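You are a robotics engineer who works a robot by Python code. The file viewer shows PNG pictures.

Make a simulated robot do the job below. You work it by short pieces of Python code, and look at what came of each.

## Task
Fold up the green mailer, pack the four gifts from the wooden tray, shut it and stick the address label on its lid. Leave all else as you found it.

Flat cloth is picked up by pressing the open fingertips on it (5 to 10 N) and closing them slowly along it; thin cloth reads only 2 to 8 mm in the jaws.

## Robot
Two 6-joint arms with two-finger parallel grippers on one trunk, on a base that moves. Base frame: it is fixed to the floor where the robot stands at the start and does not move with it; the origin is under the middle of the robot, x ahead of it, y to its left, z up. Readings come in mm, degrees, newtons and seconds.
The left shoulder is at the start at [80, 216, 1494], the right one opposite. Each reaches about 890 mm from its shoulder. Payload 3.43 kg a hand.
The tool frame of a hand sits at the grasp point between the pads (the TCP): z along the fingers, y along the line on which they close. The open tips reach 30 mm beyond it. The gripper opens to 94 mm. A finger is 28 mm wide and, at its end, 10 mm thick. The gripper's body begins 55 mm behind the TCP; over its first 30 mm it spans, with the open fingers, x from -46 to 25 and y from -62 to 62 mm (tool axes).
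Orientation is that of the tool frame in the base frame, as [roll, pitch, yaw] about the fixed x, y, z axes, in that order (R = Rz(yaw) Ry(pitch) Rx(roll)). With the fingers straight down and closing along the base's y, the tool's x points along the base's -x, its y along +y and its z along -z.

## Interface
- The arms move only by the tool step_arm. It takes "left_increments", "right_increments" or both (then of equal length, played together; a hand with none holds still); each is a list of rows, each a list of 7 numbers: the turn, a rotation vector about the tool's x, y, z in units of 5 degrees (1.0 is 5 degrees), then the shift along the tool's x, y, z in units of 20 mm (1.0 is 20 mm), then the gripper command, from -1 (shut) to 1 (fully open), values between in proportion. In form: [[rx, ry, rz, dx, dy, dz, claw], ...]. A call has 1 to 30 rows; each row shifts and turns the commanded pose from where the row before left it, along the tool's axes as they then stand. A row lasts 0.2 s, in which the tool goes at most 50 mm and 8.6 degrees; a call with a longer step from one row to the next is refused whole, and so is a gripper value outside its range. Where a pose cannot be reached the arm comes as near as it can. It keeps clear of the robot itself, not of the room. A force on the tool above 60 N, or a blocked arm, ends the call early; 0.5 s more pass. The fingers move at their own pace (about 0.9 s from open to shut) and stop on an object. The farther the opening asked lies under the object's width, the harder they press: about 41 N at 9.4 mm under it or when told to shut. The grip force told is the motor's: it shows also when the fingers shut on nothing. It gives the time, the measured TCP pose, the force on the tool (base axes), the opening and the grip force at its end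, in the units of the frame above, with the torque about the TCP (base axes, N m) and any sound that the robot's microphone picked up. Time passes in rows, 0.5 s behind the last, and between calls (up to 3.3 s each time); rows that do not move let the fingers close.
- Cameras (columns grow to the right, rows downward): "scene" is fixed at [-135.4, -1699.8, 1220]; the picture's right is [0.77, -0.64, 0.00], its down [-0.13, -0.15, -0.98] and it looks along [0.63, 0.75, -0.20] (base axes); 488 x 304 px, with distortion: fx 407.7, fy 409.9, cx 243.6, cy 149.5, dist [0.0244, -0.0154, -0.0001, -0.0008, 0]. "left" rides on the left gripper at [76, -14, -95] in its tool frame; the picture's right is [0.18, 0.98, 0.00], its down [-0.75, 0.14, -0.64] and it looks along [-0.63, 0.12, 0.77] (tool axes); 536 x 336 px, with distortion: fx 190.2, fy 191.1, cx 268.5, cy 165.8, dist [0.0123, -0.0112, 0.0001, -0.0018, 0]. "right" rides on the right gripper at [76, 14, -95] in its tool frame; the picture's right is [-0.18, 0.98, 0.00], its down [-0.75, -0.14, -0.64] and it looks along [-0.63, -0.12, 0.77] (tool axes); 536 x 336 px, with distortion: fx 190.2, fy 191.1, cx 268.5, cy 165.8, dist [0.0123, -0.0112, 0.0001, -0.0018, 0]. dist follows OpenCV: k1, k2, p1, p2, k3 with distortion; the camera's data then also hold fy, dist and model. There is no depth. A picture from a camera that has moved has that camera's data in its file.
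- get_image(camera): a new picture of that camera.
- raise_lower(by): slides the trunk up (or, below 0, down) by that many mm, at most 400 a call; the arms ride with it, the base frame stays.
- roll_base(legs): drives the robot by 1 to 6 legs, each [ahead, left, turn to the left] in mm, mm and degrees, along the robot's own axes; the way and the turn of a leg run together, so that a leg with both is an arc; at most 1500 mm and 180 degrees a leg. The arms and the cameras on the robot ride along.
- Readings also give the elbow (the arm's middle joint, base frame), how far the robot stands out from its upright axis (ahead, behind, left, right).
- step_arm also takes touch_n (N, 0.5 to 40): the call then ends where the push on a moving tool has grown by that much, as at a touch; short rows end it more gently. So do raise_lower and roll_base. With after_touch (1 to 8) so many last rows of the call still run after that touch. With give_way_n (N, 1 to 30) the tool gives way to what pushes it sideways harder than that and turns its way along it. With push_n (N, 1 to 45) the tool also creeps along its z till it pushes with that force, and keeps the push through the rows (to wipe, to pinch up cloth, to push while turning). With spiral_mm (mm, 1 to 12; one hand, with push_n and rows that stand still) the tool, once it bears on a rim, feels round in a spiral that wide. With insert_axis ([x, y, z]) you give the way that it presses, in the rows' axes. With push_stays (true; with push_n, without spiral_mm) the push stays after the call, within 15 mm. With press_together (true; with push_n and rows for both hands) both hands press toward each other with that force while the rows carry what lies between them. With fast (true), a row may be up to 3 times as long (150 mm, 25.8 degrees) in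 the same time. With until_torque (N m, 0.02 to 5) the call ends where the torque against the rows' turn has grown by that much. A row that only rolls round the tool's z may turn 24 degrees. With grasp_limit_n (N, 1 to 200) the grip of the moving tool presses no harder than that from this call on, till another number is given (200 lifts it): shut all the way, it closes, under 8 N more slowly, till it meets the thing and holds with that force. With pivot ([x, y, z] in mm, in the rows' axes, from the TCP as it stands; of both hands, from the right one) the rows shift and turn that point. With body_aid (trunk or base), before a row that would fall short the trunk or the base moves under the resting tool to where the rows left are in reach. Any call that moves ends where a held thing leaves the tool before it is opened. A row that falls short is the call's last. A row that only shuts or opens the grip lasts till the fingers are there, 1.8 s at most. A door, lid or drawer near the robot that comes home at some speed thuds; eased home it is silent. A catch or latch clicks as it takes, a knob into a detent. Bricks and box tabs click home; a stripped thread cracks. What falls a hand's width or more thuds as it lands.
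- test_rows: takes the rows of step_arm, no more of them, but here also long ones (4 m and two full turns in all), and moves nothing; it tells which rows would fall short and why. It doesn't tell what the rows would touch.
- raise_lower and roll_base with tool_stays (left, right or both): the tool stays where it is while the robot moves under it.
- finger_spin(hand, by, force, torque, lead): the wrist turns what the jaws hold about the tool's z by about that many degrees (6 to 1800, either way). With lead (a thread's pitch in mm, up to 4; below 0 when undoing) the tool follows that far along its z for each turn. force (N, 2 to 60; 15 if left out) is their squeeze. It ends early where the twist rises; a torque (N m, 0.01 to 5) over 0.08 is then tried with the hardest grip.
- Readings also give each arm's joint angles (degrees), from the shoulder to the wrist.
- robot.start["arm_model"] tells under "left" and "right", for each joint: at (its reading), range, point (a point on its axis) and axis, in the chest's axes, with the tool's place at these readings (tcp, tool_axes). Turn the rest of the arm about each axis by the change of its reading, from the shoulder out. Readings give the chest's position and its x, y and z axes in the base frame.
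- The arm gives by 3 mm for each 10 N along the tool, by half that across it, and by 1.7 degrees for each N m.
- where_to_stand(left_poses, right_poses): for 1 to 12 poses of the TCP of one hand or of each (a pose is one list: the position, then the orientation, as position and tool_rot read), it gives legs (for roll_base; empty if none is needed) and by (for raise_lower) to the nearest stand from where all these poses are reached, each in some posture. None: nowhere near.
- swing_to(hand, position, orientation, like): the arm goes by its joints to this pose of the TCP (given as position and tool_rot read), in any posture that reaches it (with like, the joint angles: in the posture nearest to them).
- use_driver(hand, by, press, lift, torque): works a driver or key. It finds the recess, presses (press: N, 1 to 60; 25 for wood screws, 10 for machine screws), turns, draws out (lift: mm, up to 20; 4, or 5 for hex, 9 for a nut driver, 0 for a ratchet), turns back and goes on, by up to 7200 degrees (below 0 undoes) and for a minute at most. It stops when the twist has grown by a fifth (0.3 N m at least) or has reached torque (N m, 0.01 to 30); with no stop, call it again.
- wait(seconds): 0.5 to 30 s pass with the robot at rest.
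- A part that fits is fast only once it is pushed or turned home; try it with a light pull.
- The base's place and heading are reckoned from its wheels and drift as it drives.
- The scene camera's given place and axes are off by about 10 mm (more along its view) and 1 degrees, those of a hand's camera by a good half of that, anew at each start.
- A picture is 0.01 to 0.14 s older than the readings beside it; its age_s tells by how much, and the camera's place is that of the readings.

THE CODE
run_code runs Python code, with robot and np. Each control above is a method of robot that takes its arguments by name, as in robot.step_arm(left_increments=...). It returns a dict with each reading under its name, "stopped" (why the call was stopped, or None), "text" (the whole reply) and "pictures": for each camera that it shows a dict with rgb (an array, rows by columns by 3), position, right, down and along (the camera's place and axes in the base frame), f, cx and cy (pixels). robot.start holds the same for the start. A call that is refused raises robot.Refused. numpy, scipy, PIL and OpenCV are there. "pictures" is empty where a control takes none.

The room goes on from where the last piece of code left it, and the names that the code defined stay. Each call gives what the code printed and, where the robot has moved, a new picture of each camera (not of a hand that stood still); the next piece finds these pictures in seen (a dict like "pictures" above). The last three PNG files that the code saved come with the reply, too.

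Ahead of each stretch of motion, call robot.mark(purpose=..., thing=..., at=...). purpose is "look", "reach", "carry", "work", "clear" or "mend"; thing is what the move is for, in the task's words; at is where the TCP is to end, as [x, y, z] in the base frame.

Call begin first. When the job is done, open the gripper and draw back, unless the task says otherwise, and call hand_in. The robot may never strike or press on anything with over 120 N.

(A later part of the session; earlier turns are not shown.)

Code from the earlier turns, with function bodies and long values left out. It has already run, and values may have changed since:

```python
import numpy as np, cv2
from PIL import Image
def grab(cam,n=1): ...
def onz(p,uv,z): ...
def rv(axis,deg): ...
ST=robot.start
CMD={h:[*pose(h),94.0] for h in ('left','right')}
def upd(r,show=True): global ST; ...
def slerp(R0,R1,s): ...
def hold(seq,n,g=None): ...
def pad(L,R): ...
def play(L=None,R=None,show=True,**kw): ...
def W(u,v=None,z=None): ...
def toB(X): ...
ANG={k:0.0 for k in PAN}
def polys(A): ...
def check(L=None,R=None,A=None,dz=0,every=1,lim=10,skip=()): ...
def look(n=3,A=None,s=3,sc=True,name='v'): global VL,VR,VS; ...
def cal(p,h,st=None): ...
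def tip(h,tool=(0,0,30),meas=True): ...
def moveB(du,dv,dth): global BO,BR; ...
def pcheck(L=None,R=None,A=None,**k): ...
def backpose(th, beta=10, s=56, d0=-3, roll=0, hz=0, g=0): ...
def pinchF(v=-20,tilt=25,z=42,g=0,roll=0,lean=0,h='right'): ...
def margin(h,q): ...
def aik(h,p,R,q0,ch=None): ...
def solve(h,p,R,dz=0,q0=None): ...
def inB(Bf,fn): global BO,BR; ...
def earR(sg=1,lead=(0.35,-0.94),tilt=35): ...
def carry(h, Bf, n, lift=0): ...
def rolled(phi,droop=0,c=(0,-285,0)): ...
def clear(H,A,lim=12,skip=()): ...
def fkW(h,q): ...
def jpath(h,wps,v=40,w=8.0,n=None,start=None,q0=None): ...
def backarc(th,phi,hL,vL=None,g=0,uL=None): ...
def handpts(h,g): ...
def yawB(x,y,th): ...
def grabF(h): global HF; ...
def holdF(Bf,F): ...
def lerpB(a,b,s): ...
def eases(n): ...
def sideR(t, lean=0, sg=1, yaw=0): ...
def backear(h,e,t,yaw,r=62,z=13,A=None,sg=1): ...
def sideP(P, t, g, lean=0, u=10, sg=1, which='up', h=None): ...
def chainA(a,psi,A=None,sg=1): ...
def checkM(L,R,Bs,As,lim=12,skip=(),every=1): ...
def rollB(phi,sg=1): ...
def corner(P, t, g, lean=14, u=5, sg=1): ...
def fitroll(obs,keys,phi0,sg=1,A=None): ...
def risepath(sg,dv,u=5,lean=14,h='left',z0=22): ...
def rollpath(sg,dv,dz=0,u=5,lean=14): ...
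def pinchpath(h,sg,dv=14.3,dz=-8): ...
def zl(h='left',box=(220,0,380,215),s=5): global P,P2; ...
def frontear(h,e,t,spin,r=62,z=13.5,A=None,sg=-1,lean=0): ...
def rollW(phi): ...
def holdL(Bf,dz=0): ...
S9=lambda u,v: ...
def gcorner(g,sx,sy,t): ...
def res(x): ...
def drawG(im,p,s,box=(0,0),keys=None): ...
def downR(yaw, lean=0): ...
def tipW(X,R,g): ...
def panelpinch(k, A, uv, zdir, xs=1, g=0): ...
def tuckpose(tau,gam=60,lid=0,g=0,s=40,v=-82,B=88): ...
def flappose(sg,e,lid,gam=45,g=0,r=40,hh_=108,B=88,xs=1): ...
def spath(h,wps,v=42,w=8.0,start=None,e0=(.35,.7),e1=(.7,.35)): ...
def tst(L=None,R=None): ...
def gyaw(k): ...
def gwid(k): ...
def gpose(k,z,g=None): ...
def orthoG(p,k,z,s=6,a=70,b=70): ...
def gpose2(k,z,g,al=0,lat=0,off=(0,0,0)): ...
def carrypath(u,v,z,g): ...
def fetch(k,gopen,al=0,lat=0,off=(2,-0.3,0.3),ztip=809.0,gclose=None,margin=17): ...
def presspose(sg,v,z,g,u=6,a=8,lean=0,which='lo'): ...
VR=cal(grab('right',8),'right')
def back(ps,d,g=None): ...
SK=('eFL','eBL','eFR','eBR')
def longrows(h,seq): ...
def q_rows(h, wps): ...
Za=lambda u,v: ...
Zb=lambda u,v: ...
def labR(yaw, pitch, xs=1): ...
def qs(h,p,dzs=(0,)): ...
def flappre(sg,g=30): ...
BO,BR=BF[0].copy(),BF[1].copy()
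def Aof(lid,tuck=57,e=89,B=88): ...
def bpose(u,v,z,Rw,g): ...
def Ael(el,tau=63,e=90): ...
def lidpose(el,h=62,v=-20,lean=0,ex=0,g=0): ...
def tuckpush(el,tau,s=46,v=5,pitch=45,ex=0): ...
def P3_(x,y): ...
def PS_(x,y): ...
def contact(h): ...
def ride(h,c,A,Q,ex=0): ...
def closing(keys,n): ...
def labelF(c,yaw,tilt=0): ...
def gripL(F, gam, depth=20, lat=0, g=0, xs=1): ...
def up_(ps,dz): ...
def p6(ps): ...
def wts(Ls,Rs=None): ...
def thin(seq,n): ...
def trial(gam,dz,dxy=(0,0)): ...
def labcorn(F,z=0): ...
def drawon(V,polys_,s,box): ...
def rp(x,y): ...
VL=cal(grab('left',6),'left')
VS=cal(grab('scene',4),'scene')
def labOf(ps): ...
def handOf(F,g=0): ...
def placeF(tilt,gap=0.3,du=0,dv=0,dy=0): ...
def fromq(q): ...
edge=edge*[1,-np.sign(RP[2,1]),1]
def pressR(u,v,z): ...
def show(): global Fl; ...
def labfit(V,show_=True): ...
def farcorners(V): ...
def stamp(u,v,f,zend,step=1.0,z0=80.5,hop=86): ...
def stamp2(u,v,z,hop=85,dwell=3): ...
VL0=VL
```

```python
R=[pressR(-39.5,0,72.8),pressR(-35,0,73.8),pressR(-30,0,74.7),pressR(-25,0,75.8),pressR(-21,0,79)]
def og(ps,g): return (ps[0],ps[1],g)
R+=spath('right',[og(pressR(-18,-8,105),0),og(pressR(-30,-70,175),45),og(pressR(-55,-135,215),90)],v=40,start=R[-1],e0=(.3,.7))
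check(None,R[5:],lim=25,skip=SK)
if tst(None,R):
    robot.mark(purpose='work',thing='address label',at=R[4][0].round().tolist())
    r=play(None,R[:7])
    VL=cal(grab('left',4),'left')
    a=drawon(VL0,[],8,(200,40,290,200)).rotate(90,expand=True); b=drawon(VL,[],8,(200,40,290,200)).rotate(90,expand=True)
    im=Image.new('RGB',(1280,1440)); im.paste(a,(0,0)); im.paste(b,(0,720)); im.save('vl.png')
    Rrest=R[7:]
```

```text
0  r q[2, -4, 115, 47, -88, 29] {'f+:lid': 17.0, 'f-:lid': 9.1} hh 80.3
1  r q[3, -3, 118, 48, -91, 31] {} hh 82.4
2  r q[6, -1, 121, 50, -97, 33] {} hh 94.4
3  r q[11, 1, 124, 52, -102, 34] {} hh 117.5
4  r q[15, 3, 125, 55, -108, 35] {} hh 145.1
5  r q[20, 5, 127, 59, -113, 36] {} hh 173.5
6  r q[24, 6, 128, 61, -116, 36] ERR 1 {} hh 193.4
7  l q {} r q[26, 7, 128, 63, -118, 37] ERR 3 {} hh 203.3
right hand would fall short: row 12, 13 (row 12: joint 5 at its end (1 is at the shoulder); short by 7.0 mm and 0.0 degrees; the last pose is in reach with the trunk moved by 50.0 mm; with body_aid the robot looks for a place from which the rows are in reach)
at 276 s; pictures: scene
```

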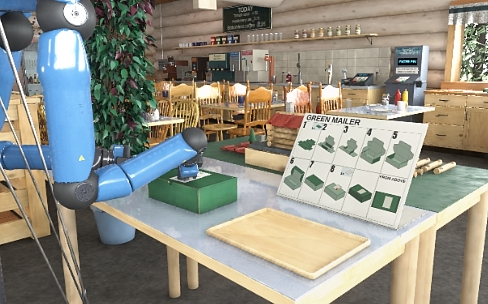

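```python
R=R[:5]+[pressR(-19,-3,90),pressR(-18,-8,105),pressR(-18,-12,112)]
robot.mark(purpose='work',thing='address label',at=R[-1][0].round().tolist())
r=play(None,R)
VL=cal(grab('left',4),'left'); VR=cal(grab('right',4),'right')
a=drawon(VL0,[],8,(200,40,290,200)).rotate(90,expand=True); b=drawon(VL,[],8,(200,40,290,200)).rotate(90,expand=True)
im=Image.new('RGB',(1280,1440)); im.paste(a,(0,0)); im.paste(b,(0,720)); im.save('vl.png')
A_=Ael(-1.9,90,87); ANG.update(A_); lidP=W(polys(ANG)['lid']+[0,0,1.1])
Fl=(W(-2.3,0.8,77.1),BR@rv((0,1,0),-1.9))
drawon(VR,[(labcorn(Fl),'red'),(lidP,'yellow')],3,(0,0,536,336)).save('vr.png')
```

```text
t 277.8 stopped: None | right joints allow a turn about the tool's z of: [140.0, -200.0] | chest z 1327.9
  left [434.9, -525.3, 930.1] [100.4, 4.0, 77.0] F [0.7, 0.1, 1.2] T [0.03, 0.02, -0.02] open 5.8 0.1 q [-55.2, -30.6, 0.0, 122.1, -71.9, -39.8, -10.9]
  right [539.8, -624.3, 939.1] [128.7, 0.1, 160.9] F [-0.1, -0.3, 0.4] T [-0.04, 0.0, 0.0] open 0.0 31.3 q [2.8, -2.2, 0.0, 117.6, 47.5, -91.9, 31.5]
    right meas-cmd [ 2.2  0.5 -0.3] 0.72
at 278 s; pictures: scene, right, vl.png, vr.png
```

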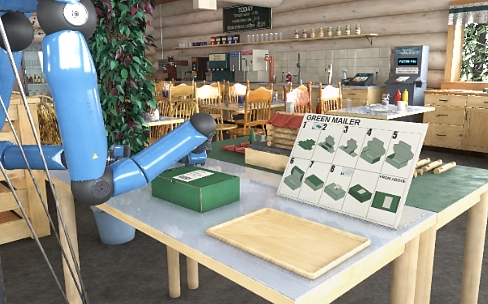

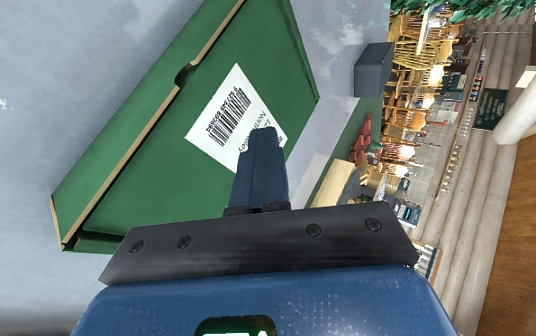

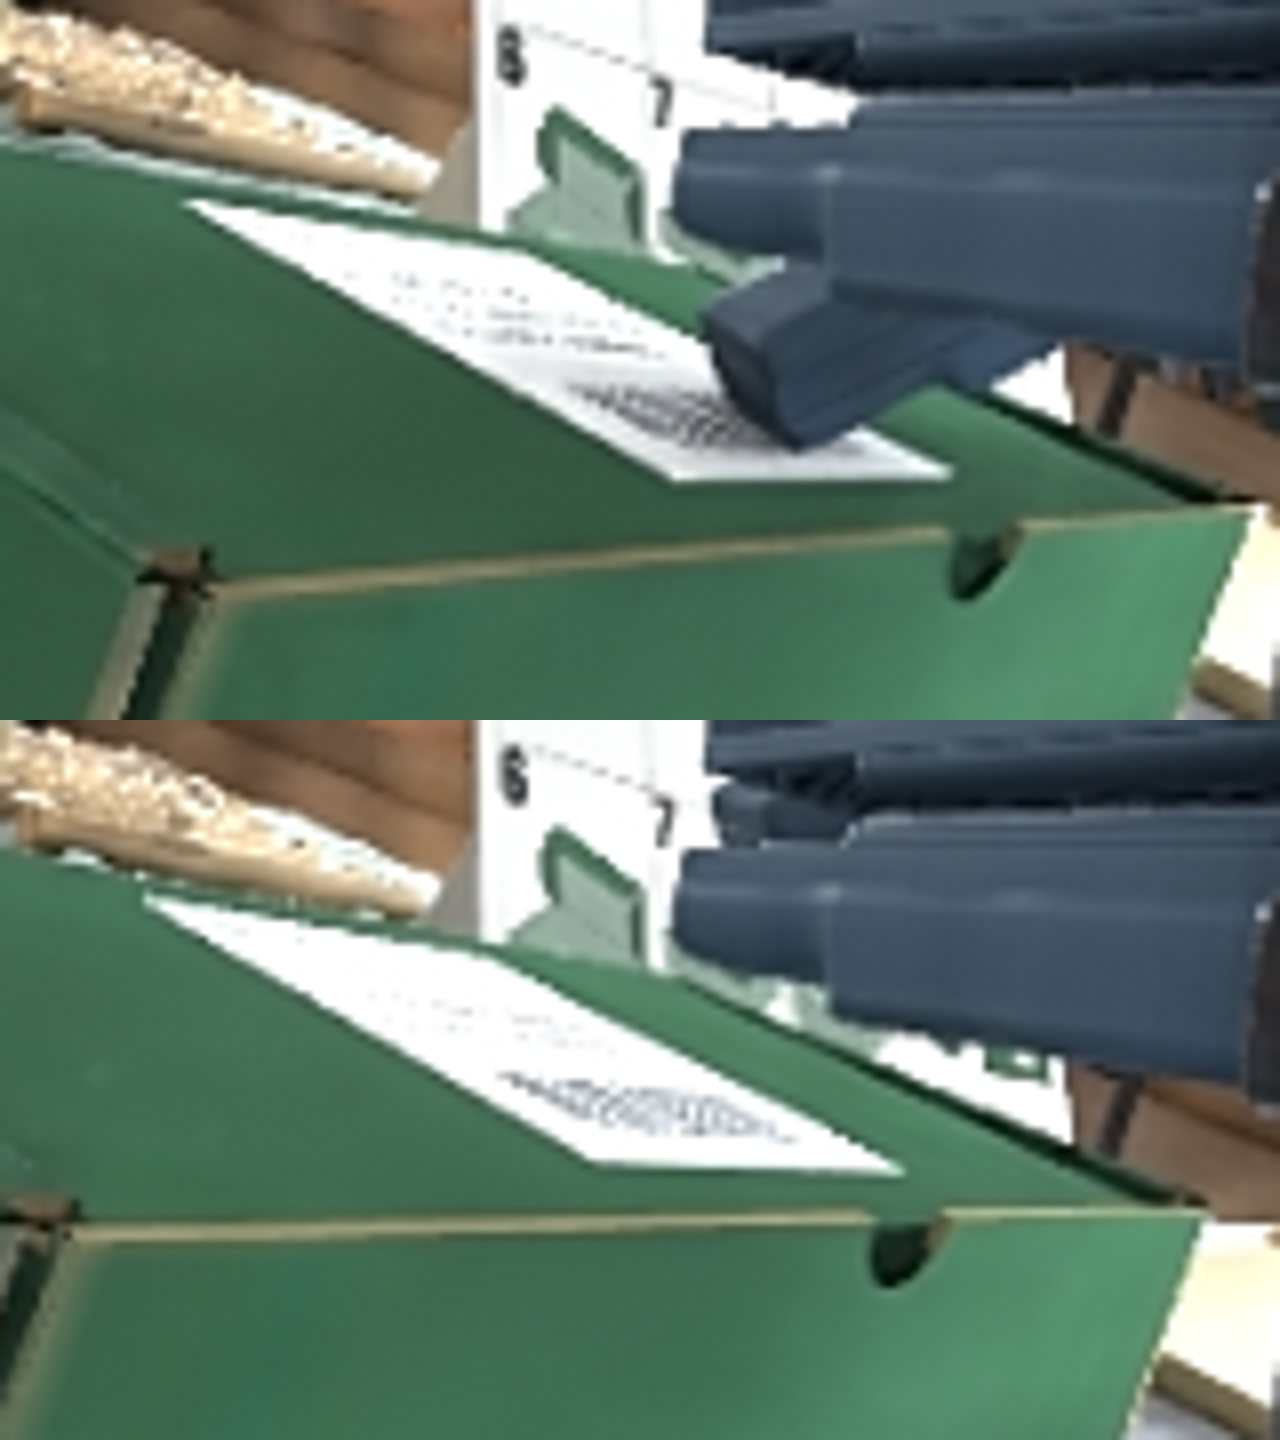

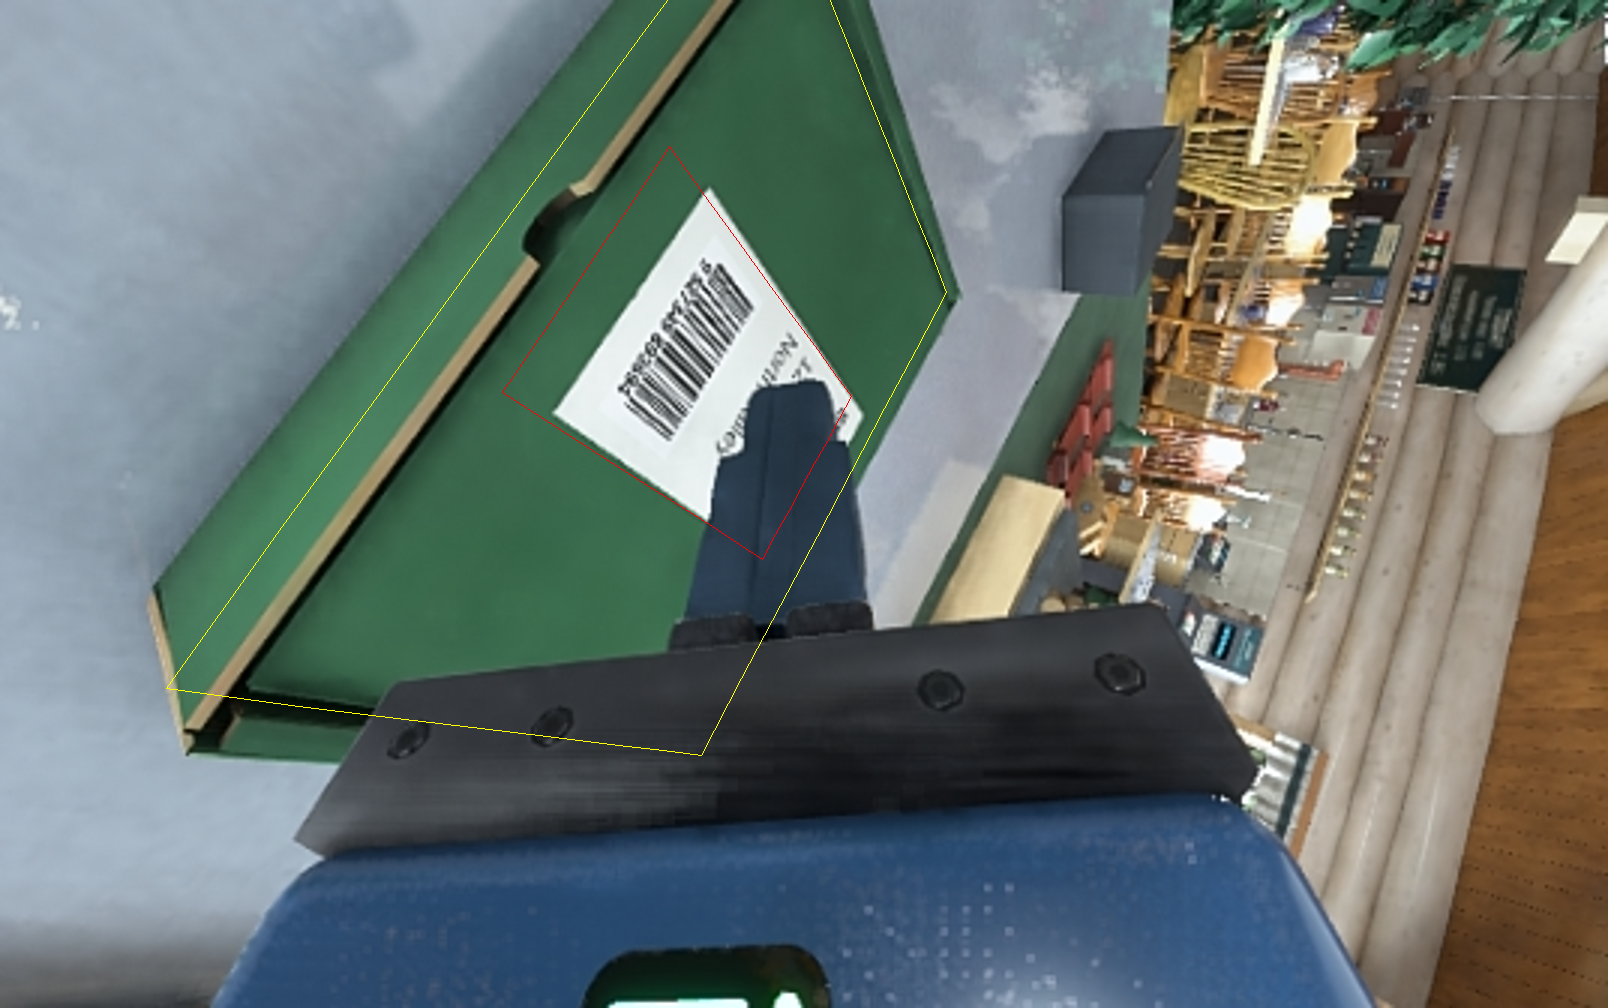

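```python
def rq(x,y): return np.array([200+(720-y)/8-0.5,40+x/8-0.5])
def m_(V,pts):
    o={k:toB(onz(V,rq(*q[:2]),801.1+q[2])).ravel()[:2] for k,q in pts.items()}
    ev=o['Fl']-o['Fr']; ev/=np.linalg.norm(ev); eu=np.array([ev[1],-ev[0]]); c=(o['n1']+o['n2'])/2
    return {k:np.round([(v-c)@eu,(v-c)@ev],1).tolist() for k,v in o.items()},c.round(1)
print(m_(VL0,dict(nl=(675,480,75.3),nr=(957,475,75.3),fl=(180,202,79),n1=(948,531,76.5),n2=(1025,524,76.5),Fl=(215,593,76.5),Fr=(1250,512,76.5))))
print(m_(VL,dict(nl=(595,443,75.3),nr=(910,453,75.3),fl=(137,177,79),n1=(868,495,76.5),n2=(953,493,76.5),Fl=(78,518,76.5),Fr=(1200,492,76.5))))
pts={'nl':(709,187,75.3),'nr':(552,412,75.3),'fl':(864,415,79),'n1':(582,184,76.5),'n2':(532,258,76.5),'Fr':(190,728,76.5),'lidFR':(245,686,74.4),'backL':(958,298,79)}
for k,q in pts.items(): print(k,toB(onz(VR,P3_(*q[:2]),801.1+q[2])).ravel().round(1))
```

```text
({'nl': [22.8, 46.5], 'nr': [23.7, -30.5], 'fl': [137.3, 48.1], 'n1': [-0.2, 12.7], 'n2': [0.2, -12.7], 'Fl': [-1.5, 128.2], 'Fr': [-1.5, -117.9]}, array([-79.2,  -9.9]))
({'nl': [21.8, 46.4], 'nr': [21.1, -31.7], 'fl': [136.0, 46.9], 'n1': [-0.1, 12.4], 'n2': [0.1, -12.4], 'Fl': [-1.6, 127.3], 'Fr': [-1.6, -116.3]}, array([-66.2,  -5.9]))
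nl [-43.9  41.3  75.3]
nr [-46.1 -34.2  75.3]
fl [68.8 38.4 79. ]
n1 [-70.5  12.7  76.5]
n2 [-70.1  -8.4  76.5]
Fr [ -71.7 -119.8   76.5]
lidFR [ -67.1 -111.6   74.4]
backL [ 92.5 121.4  79. ]
at 278 s; pictures: none, as the robot has not moved
```

```python
moveB(13,2,0)
qL=np.array(ST['left_joint angles'])+[32,14,0,2,0,0,0]; qR=np.array(ST['right_joint angles'])+[24,0,0,10,0,0,0]
eLq=(*fkW('left',qL),94); eRq=(*fkW('right',qR),94)
pl,Ql,_=CMD['left']; pr,Qr,_=CMD['right']
L=spath('left',[(pl+[-8,30,30],slerp(Ql,eLq[1],0.12),15),eLq],v=42); R=spath('right',[(pr+[-3,-22,32],slerp(Qr,eRq[1],0.12),10),eRq],v=42)
L,R=pad(L,R)
check(L,R,lim=60,skip=SK); print(eLq[0].round(),eRq[0].round())
if tst(L,R):
    robot.mark(purpose='clear',thing='green mailer',at=eRq[0].round().tolist())
    r=play(L,R)
    look()
    drawon(VS,[],6,(60,70,460,290)).resize((1800,990),Image.BICUBIC).save('vs.png')
    drawon(VR,[],3,(0,0,536,336)).save('vr.png'); drawon(VL,[],3,(0,0,536,336)).save('vl.png')
```

```text
0  l q[-55, -32, 123, -73, -41, -10] {'f+:F': 59.4, 'f-:F': 42.4, 'f-:lid': 46.6, 'f-:dL': 52.4, 'f-:tuck': 46.6, 'f-:Lo': 50.2, 'f-:Li': 48.5} r q[4, -3, 120, 48, -93, 33] {'f+:lid': 56.4, 'f-:F': 56.9, 'f-:lid': 46.3, 'f-:tuck': 57.6} hh 93.9
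1  l q[-55, -34, 127, -74, -43, -9] {'f-:F': 57.8, 'f-:Lo': 56.9, 'f-:Li': 57.4} r q[7, -3, 124, 48, -95, 34] {} hh 120.1
2  l q[-53, -35, 130, -76, -45, -7] {} r q[12, -4, 128, 47, -95, 35] {} hh 172.1
3  l q[-47, -34, 132, -77, -45, -7] {} r q[17, -4, 130, 47, -94, 35] {} hh 223.0
4  l q[-39, -32, 132, -76, -43, -8] {} r q[22, -4, 129, 47, -93, 33] {} hh 259.3
5  l q[-33, -28, 131, -74, -41, -10] {} r q[25, -3, 128, 47, -92, 32] {} hh 274.3
6  l q[-27, -22, 128, -73, -40, -11] {} r q[27, -2, 128, 47, -92, 32] {} hh 289.9
7  l q[-24, -19, 126, -72, -40, -11] {} r q[27, -2, 128, 47, -92, 32] {} hh 296.1
8  l q[-23, -17, 124, -72, -40, -11] {} r q[27, -2, 128, 47, -92, 32] {} hh 298.2
[ 565. -369. 1039.] [ 568. -790. 1002.]
every row is in reach
t 280.1 stopped: None | left joints allow a turn about the tool's z of: [160.0, -180.0] / right joints allow a turn about the tool's z of: [140.0, -200.0] | chest z 1327.9
  left [564.7, -368.3, 1040.6] [87.6, 13.8, 106.6] F [-0.3, 0.5, -0.2] T [0.02, -0.01, 0.01] open 93.6 0.0 q [-22.8, -16.7, 0.0, 124.4, -71.4, -39.3, -11.5]
  right [569.3, -790.5, 1001.7] [125.7, 9.5, 136.8] F [0.4, 0.5, -0.9] T [0.0, -0.03, 0.02] open 93.8 0.1 q [26.2, -1.9, 0.0, 127.7, 46.7, -92.1, 32.1]
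    left meas-cmd [0.2 0.9 1.8] 0.32
    right meas-cmd [ 0.9 -0.2  0.1] 0.42
at 280 s; pictures: scene, right, left, vs.png, vr.png, vl.png
```

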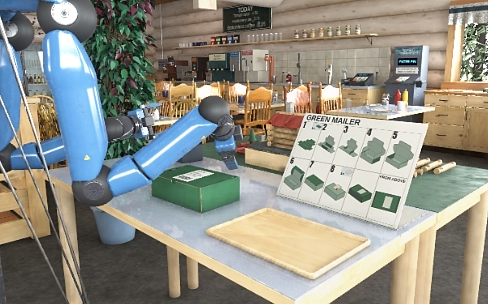

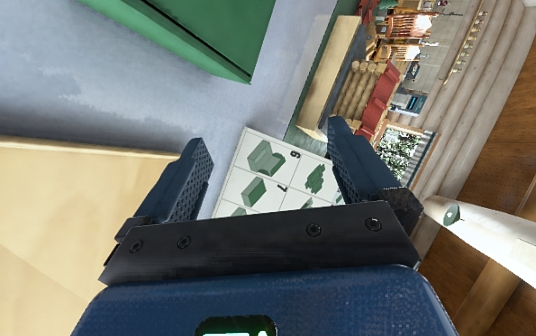

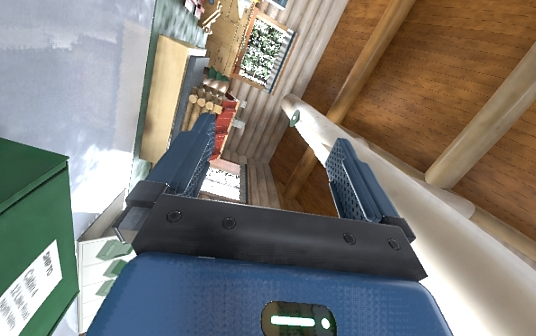

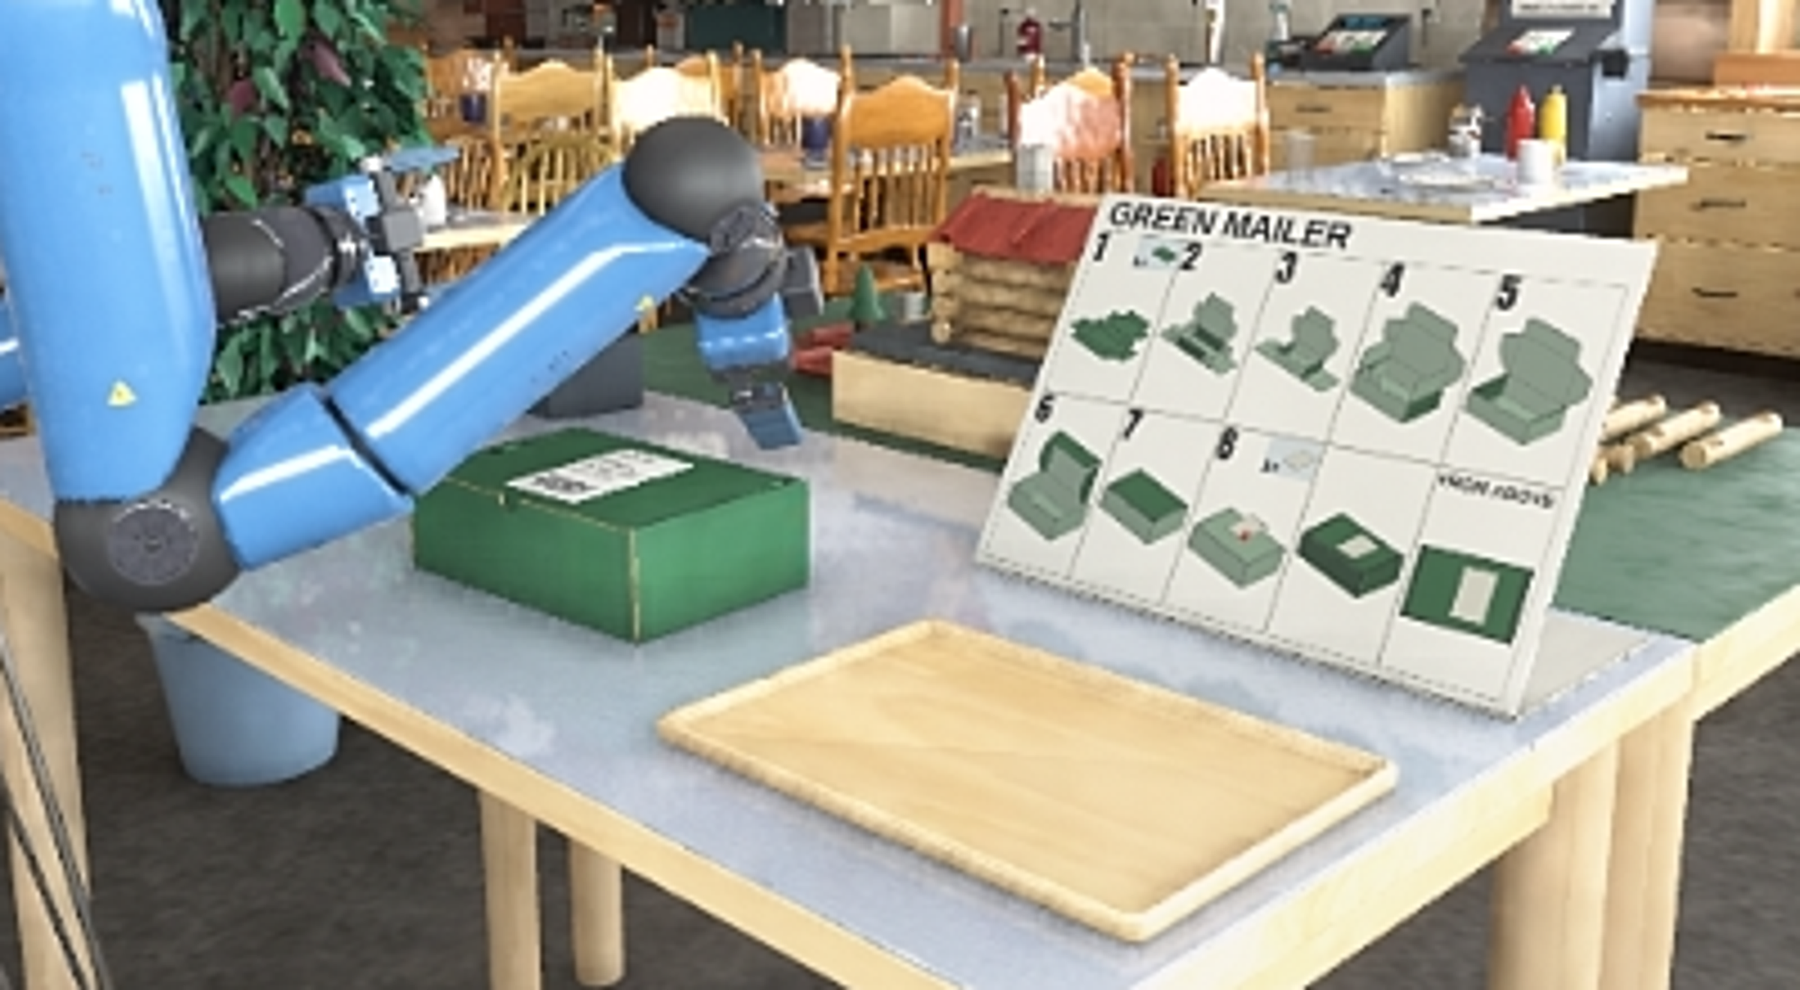

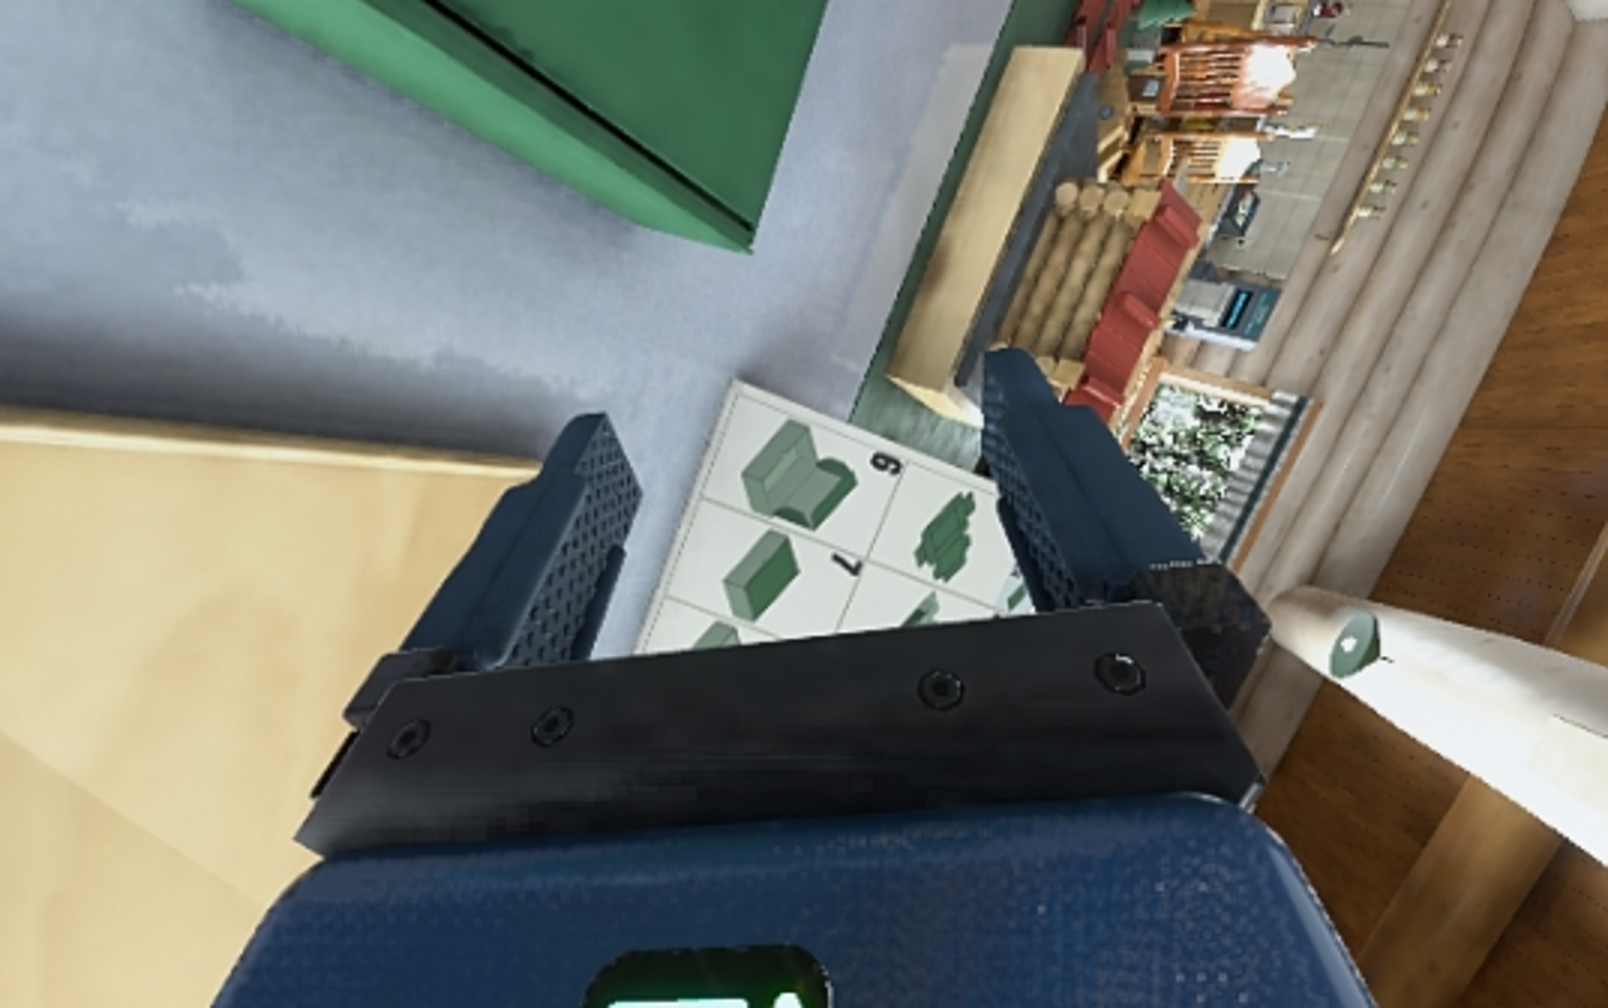

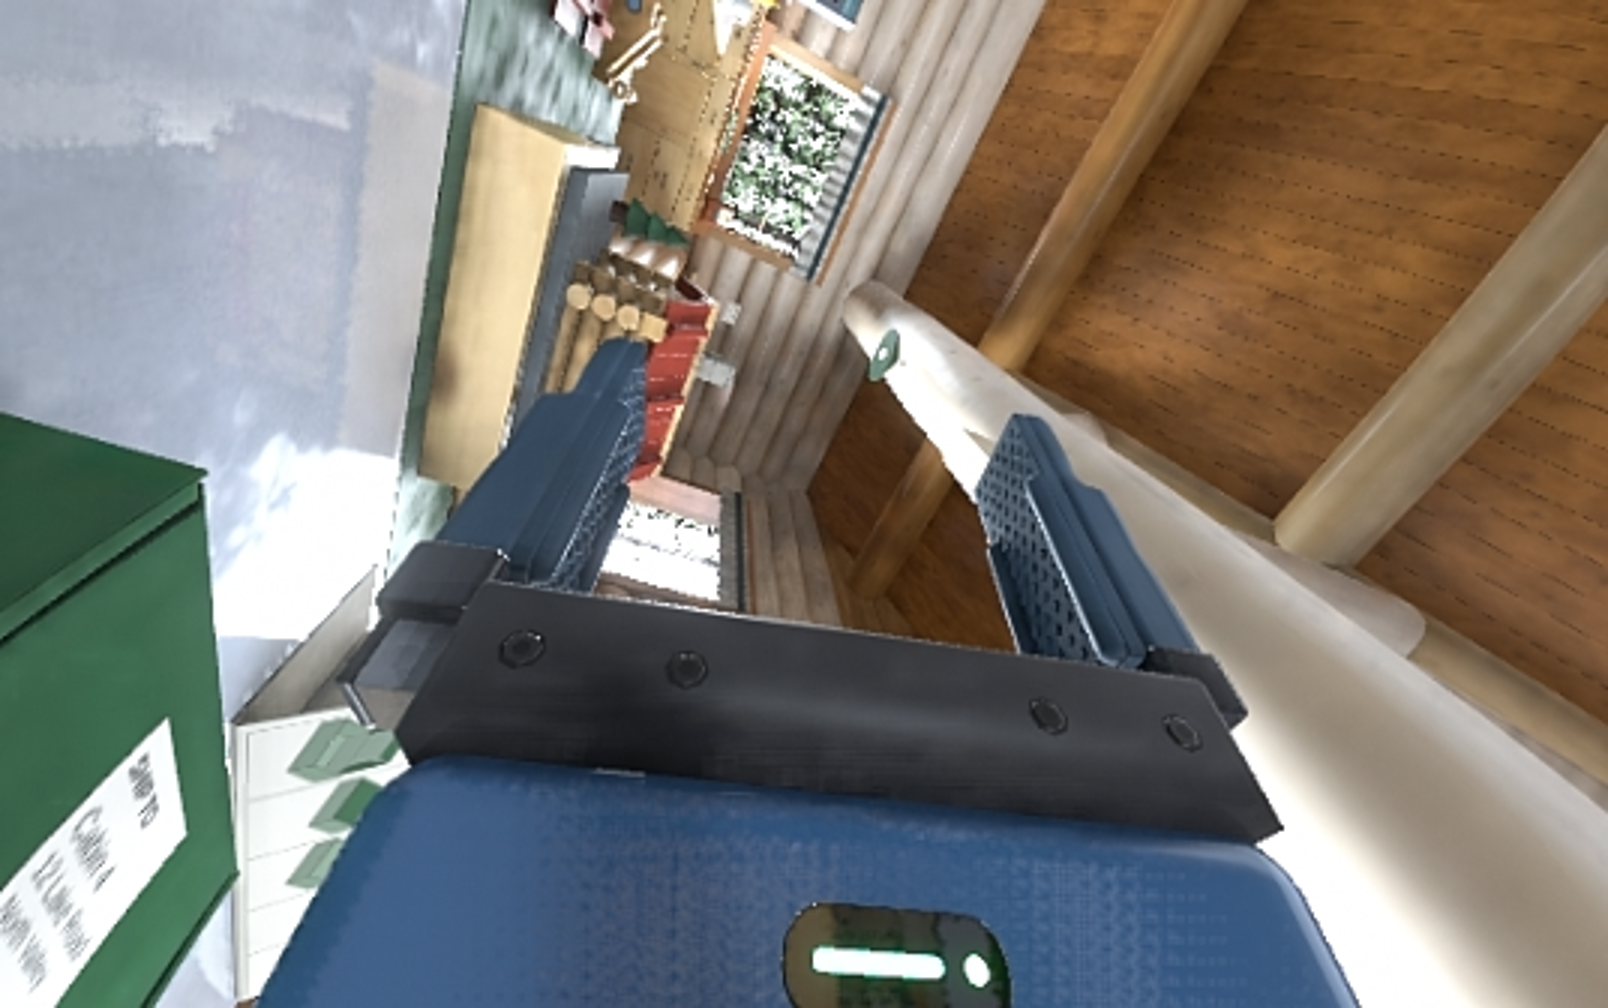

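```python
r=upd(robot.wait(seconds=3))
V2=cal(grab('scene',4),'scene')
s0=robot.start['pictures']['scene']['rgb']
box=(100,90,450,290)
a=Image.fromarray(np.uint8(s0)).crop(box).resize((1400,800),Image.BICUBIC); b=Image.fromarray(np.uint8(np.clip(V2['rgb'],0,255))).crop(box).resize((1400,800),Image.BICUBIC)
im=Image.new('RGB',(1400,1600)); im.paste(a,(0,0)); im.paste(b,(0,800)); im.save('vs.png')
d=np.abs(np.array(V2['rgb'],float)-np.array(VS['rgb'],float))[160:215,150:245]; print('box region change',d.mean().round(2),np.percentile(d,99.5).round(1))
```

```text
t 283.1 stopped: None |  | chest z 1327.9
  left [564.6, -368.5, 1040.6] [87.6, 13.8, 106.6] F [0.1, 0.3, 0.5] T [-0.02, 0.0, -0.03] open 93.6 0.1 q [-22.9, -16.7, 0.0, 124.4, -71.3, -39.3, -11.5]
  right [569.2, -790.5, 1001.7] [125.7, 9.5, 136.8] F [0.4, -0.2, 0.6] T [0.0, -0.01, -0.02] open 93.8 0.0 q [26.2, -1.9, 0.0, 127.7, 46.7, -92.1, 32.1]
box region change 1.27 14.0
at 283 s; pictures: scene, vs.png
```

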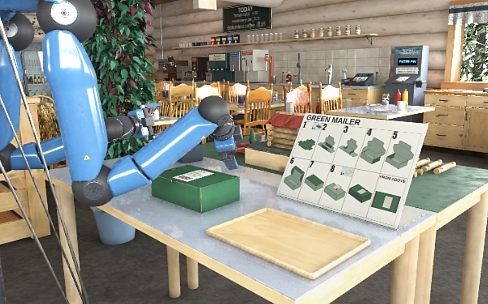

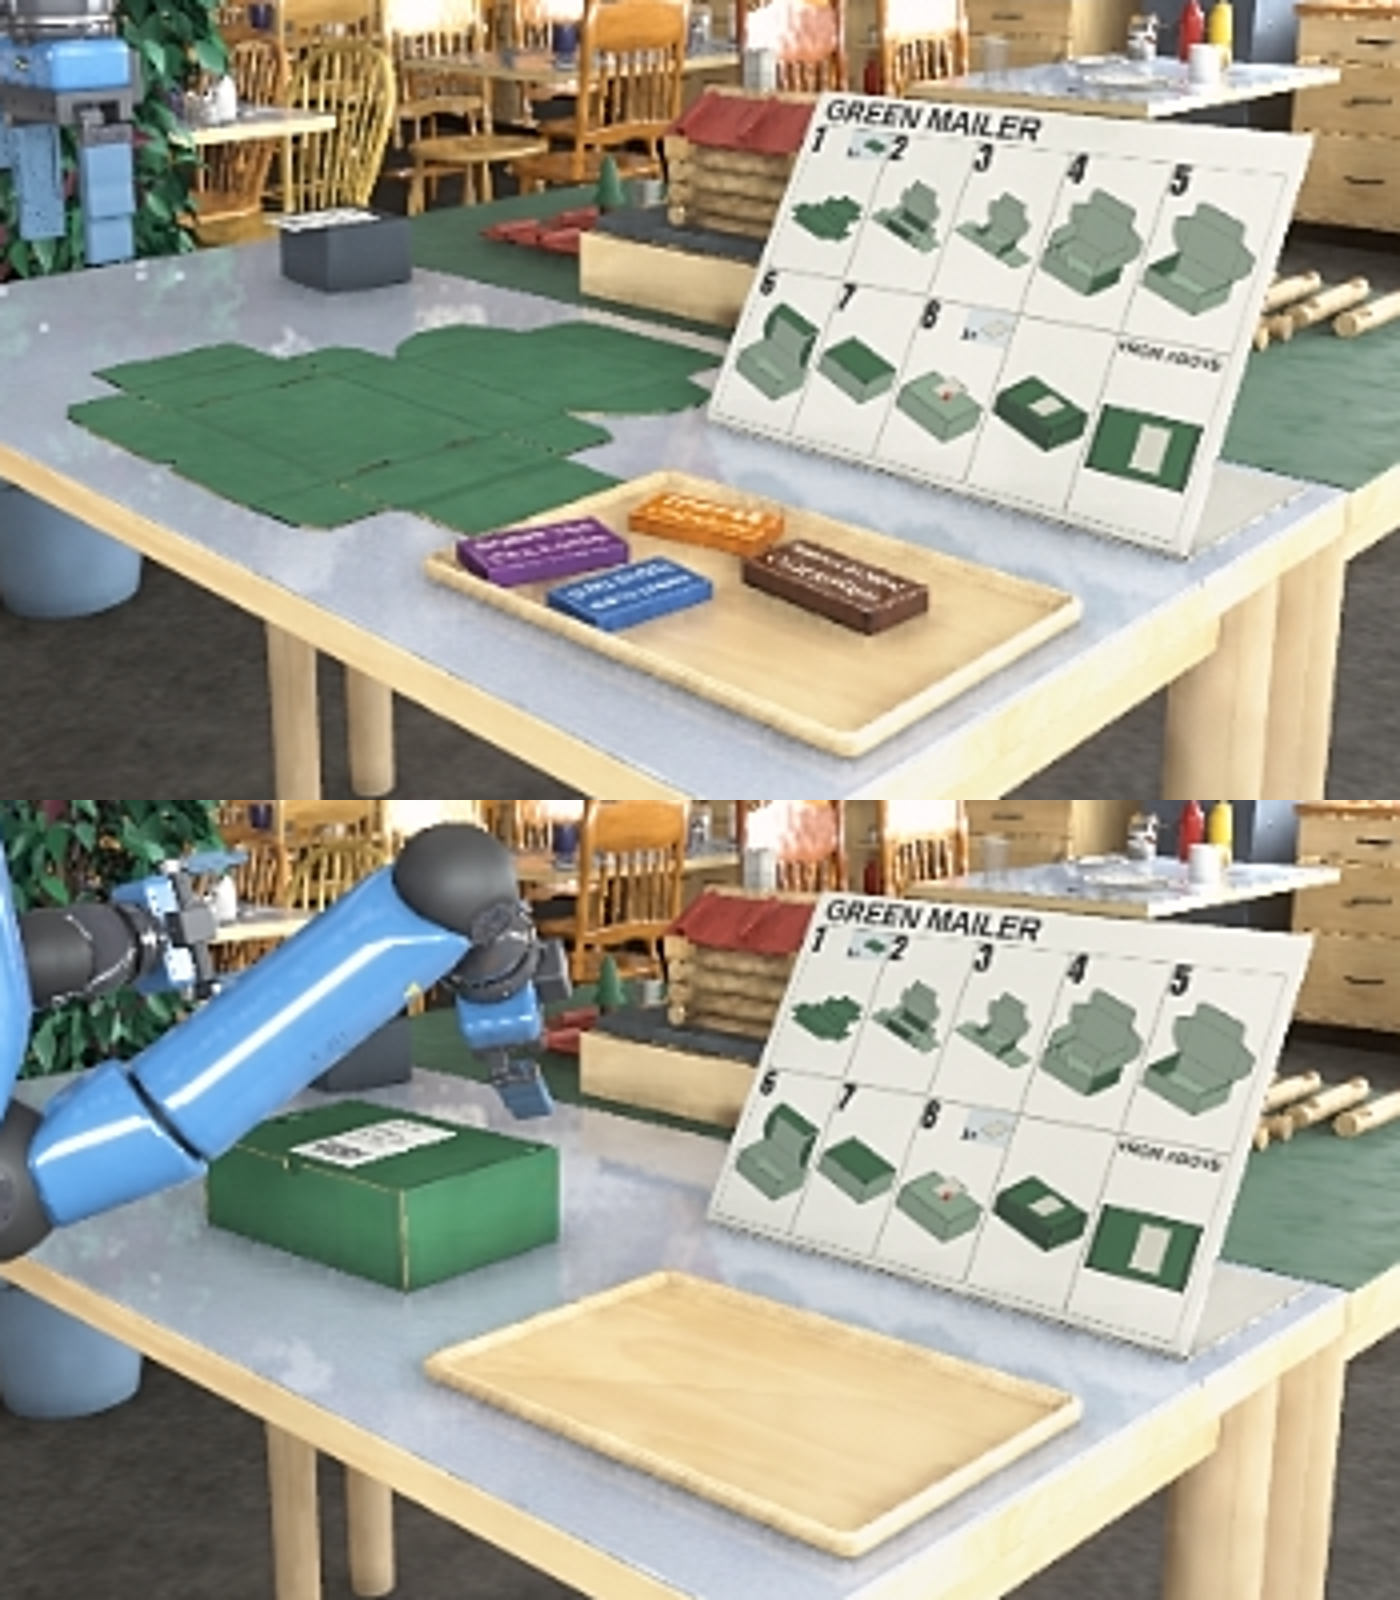

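Request:
hand_in()

```text
Handed in.
```

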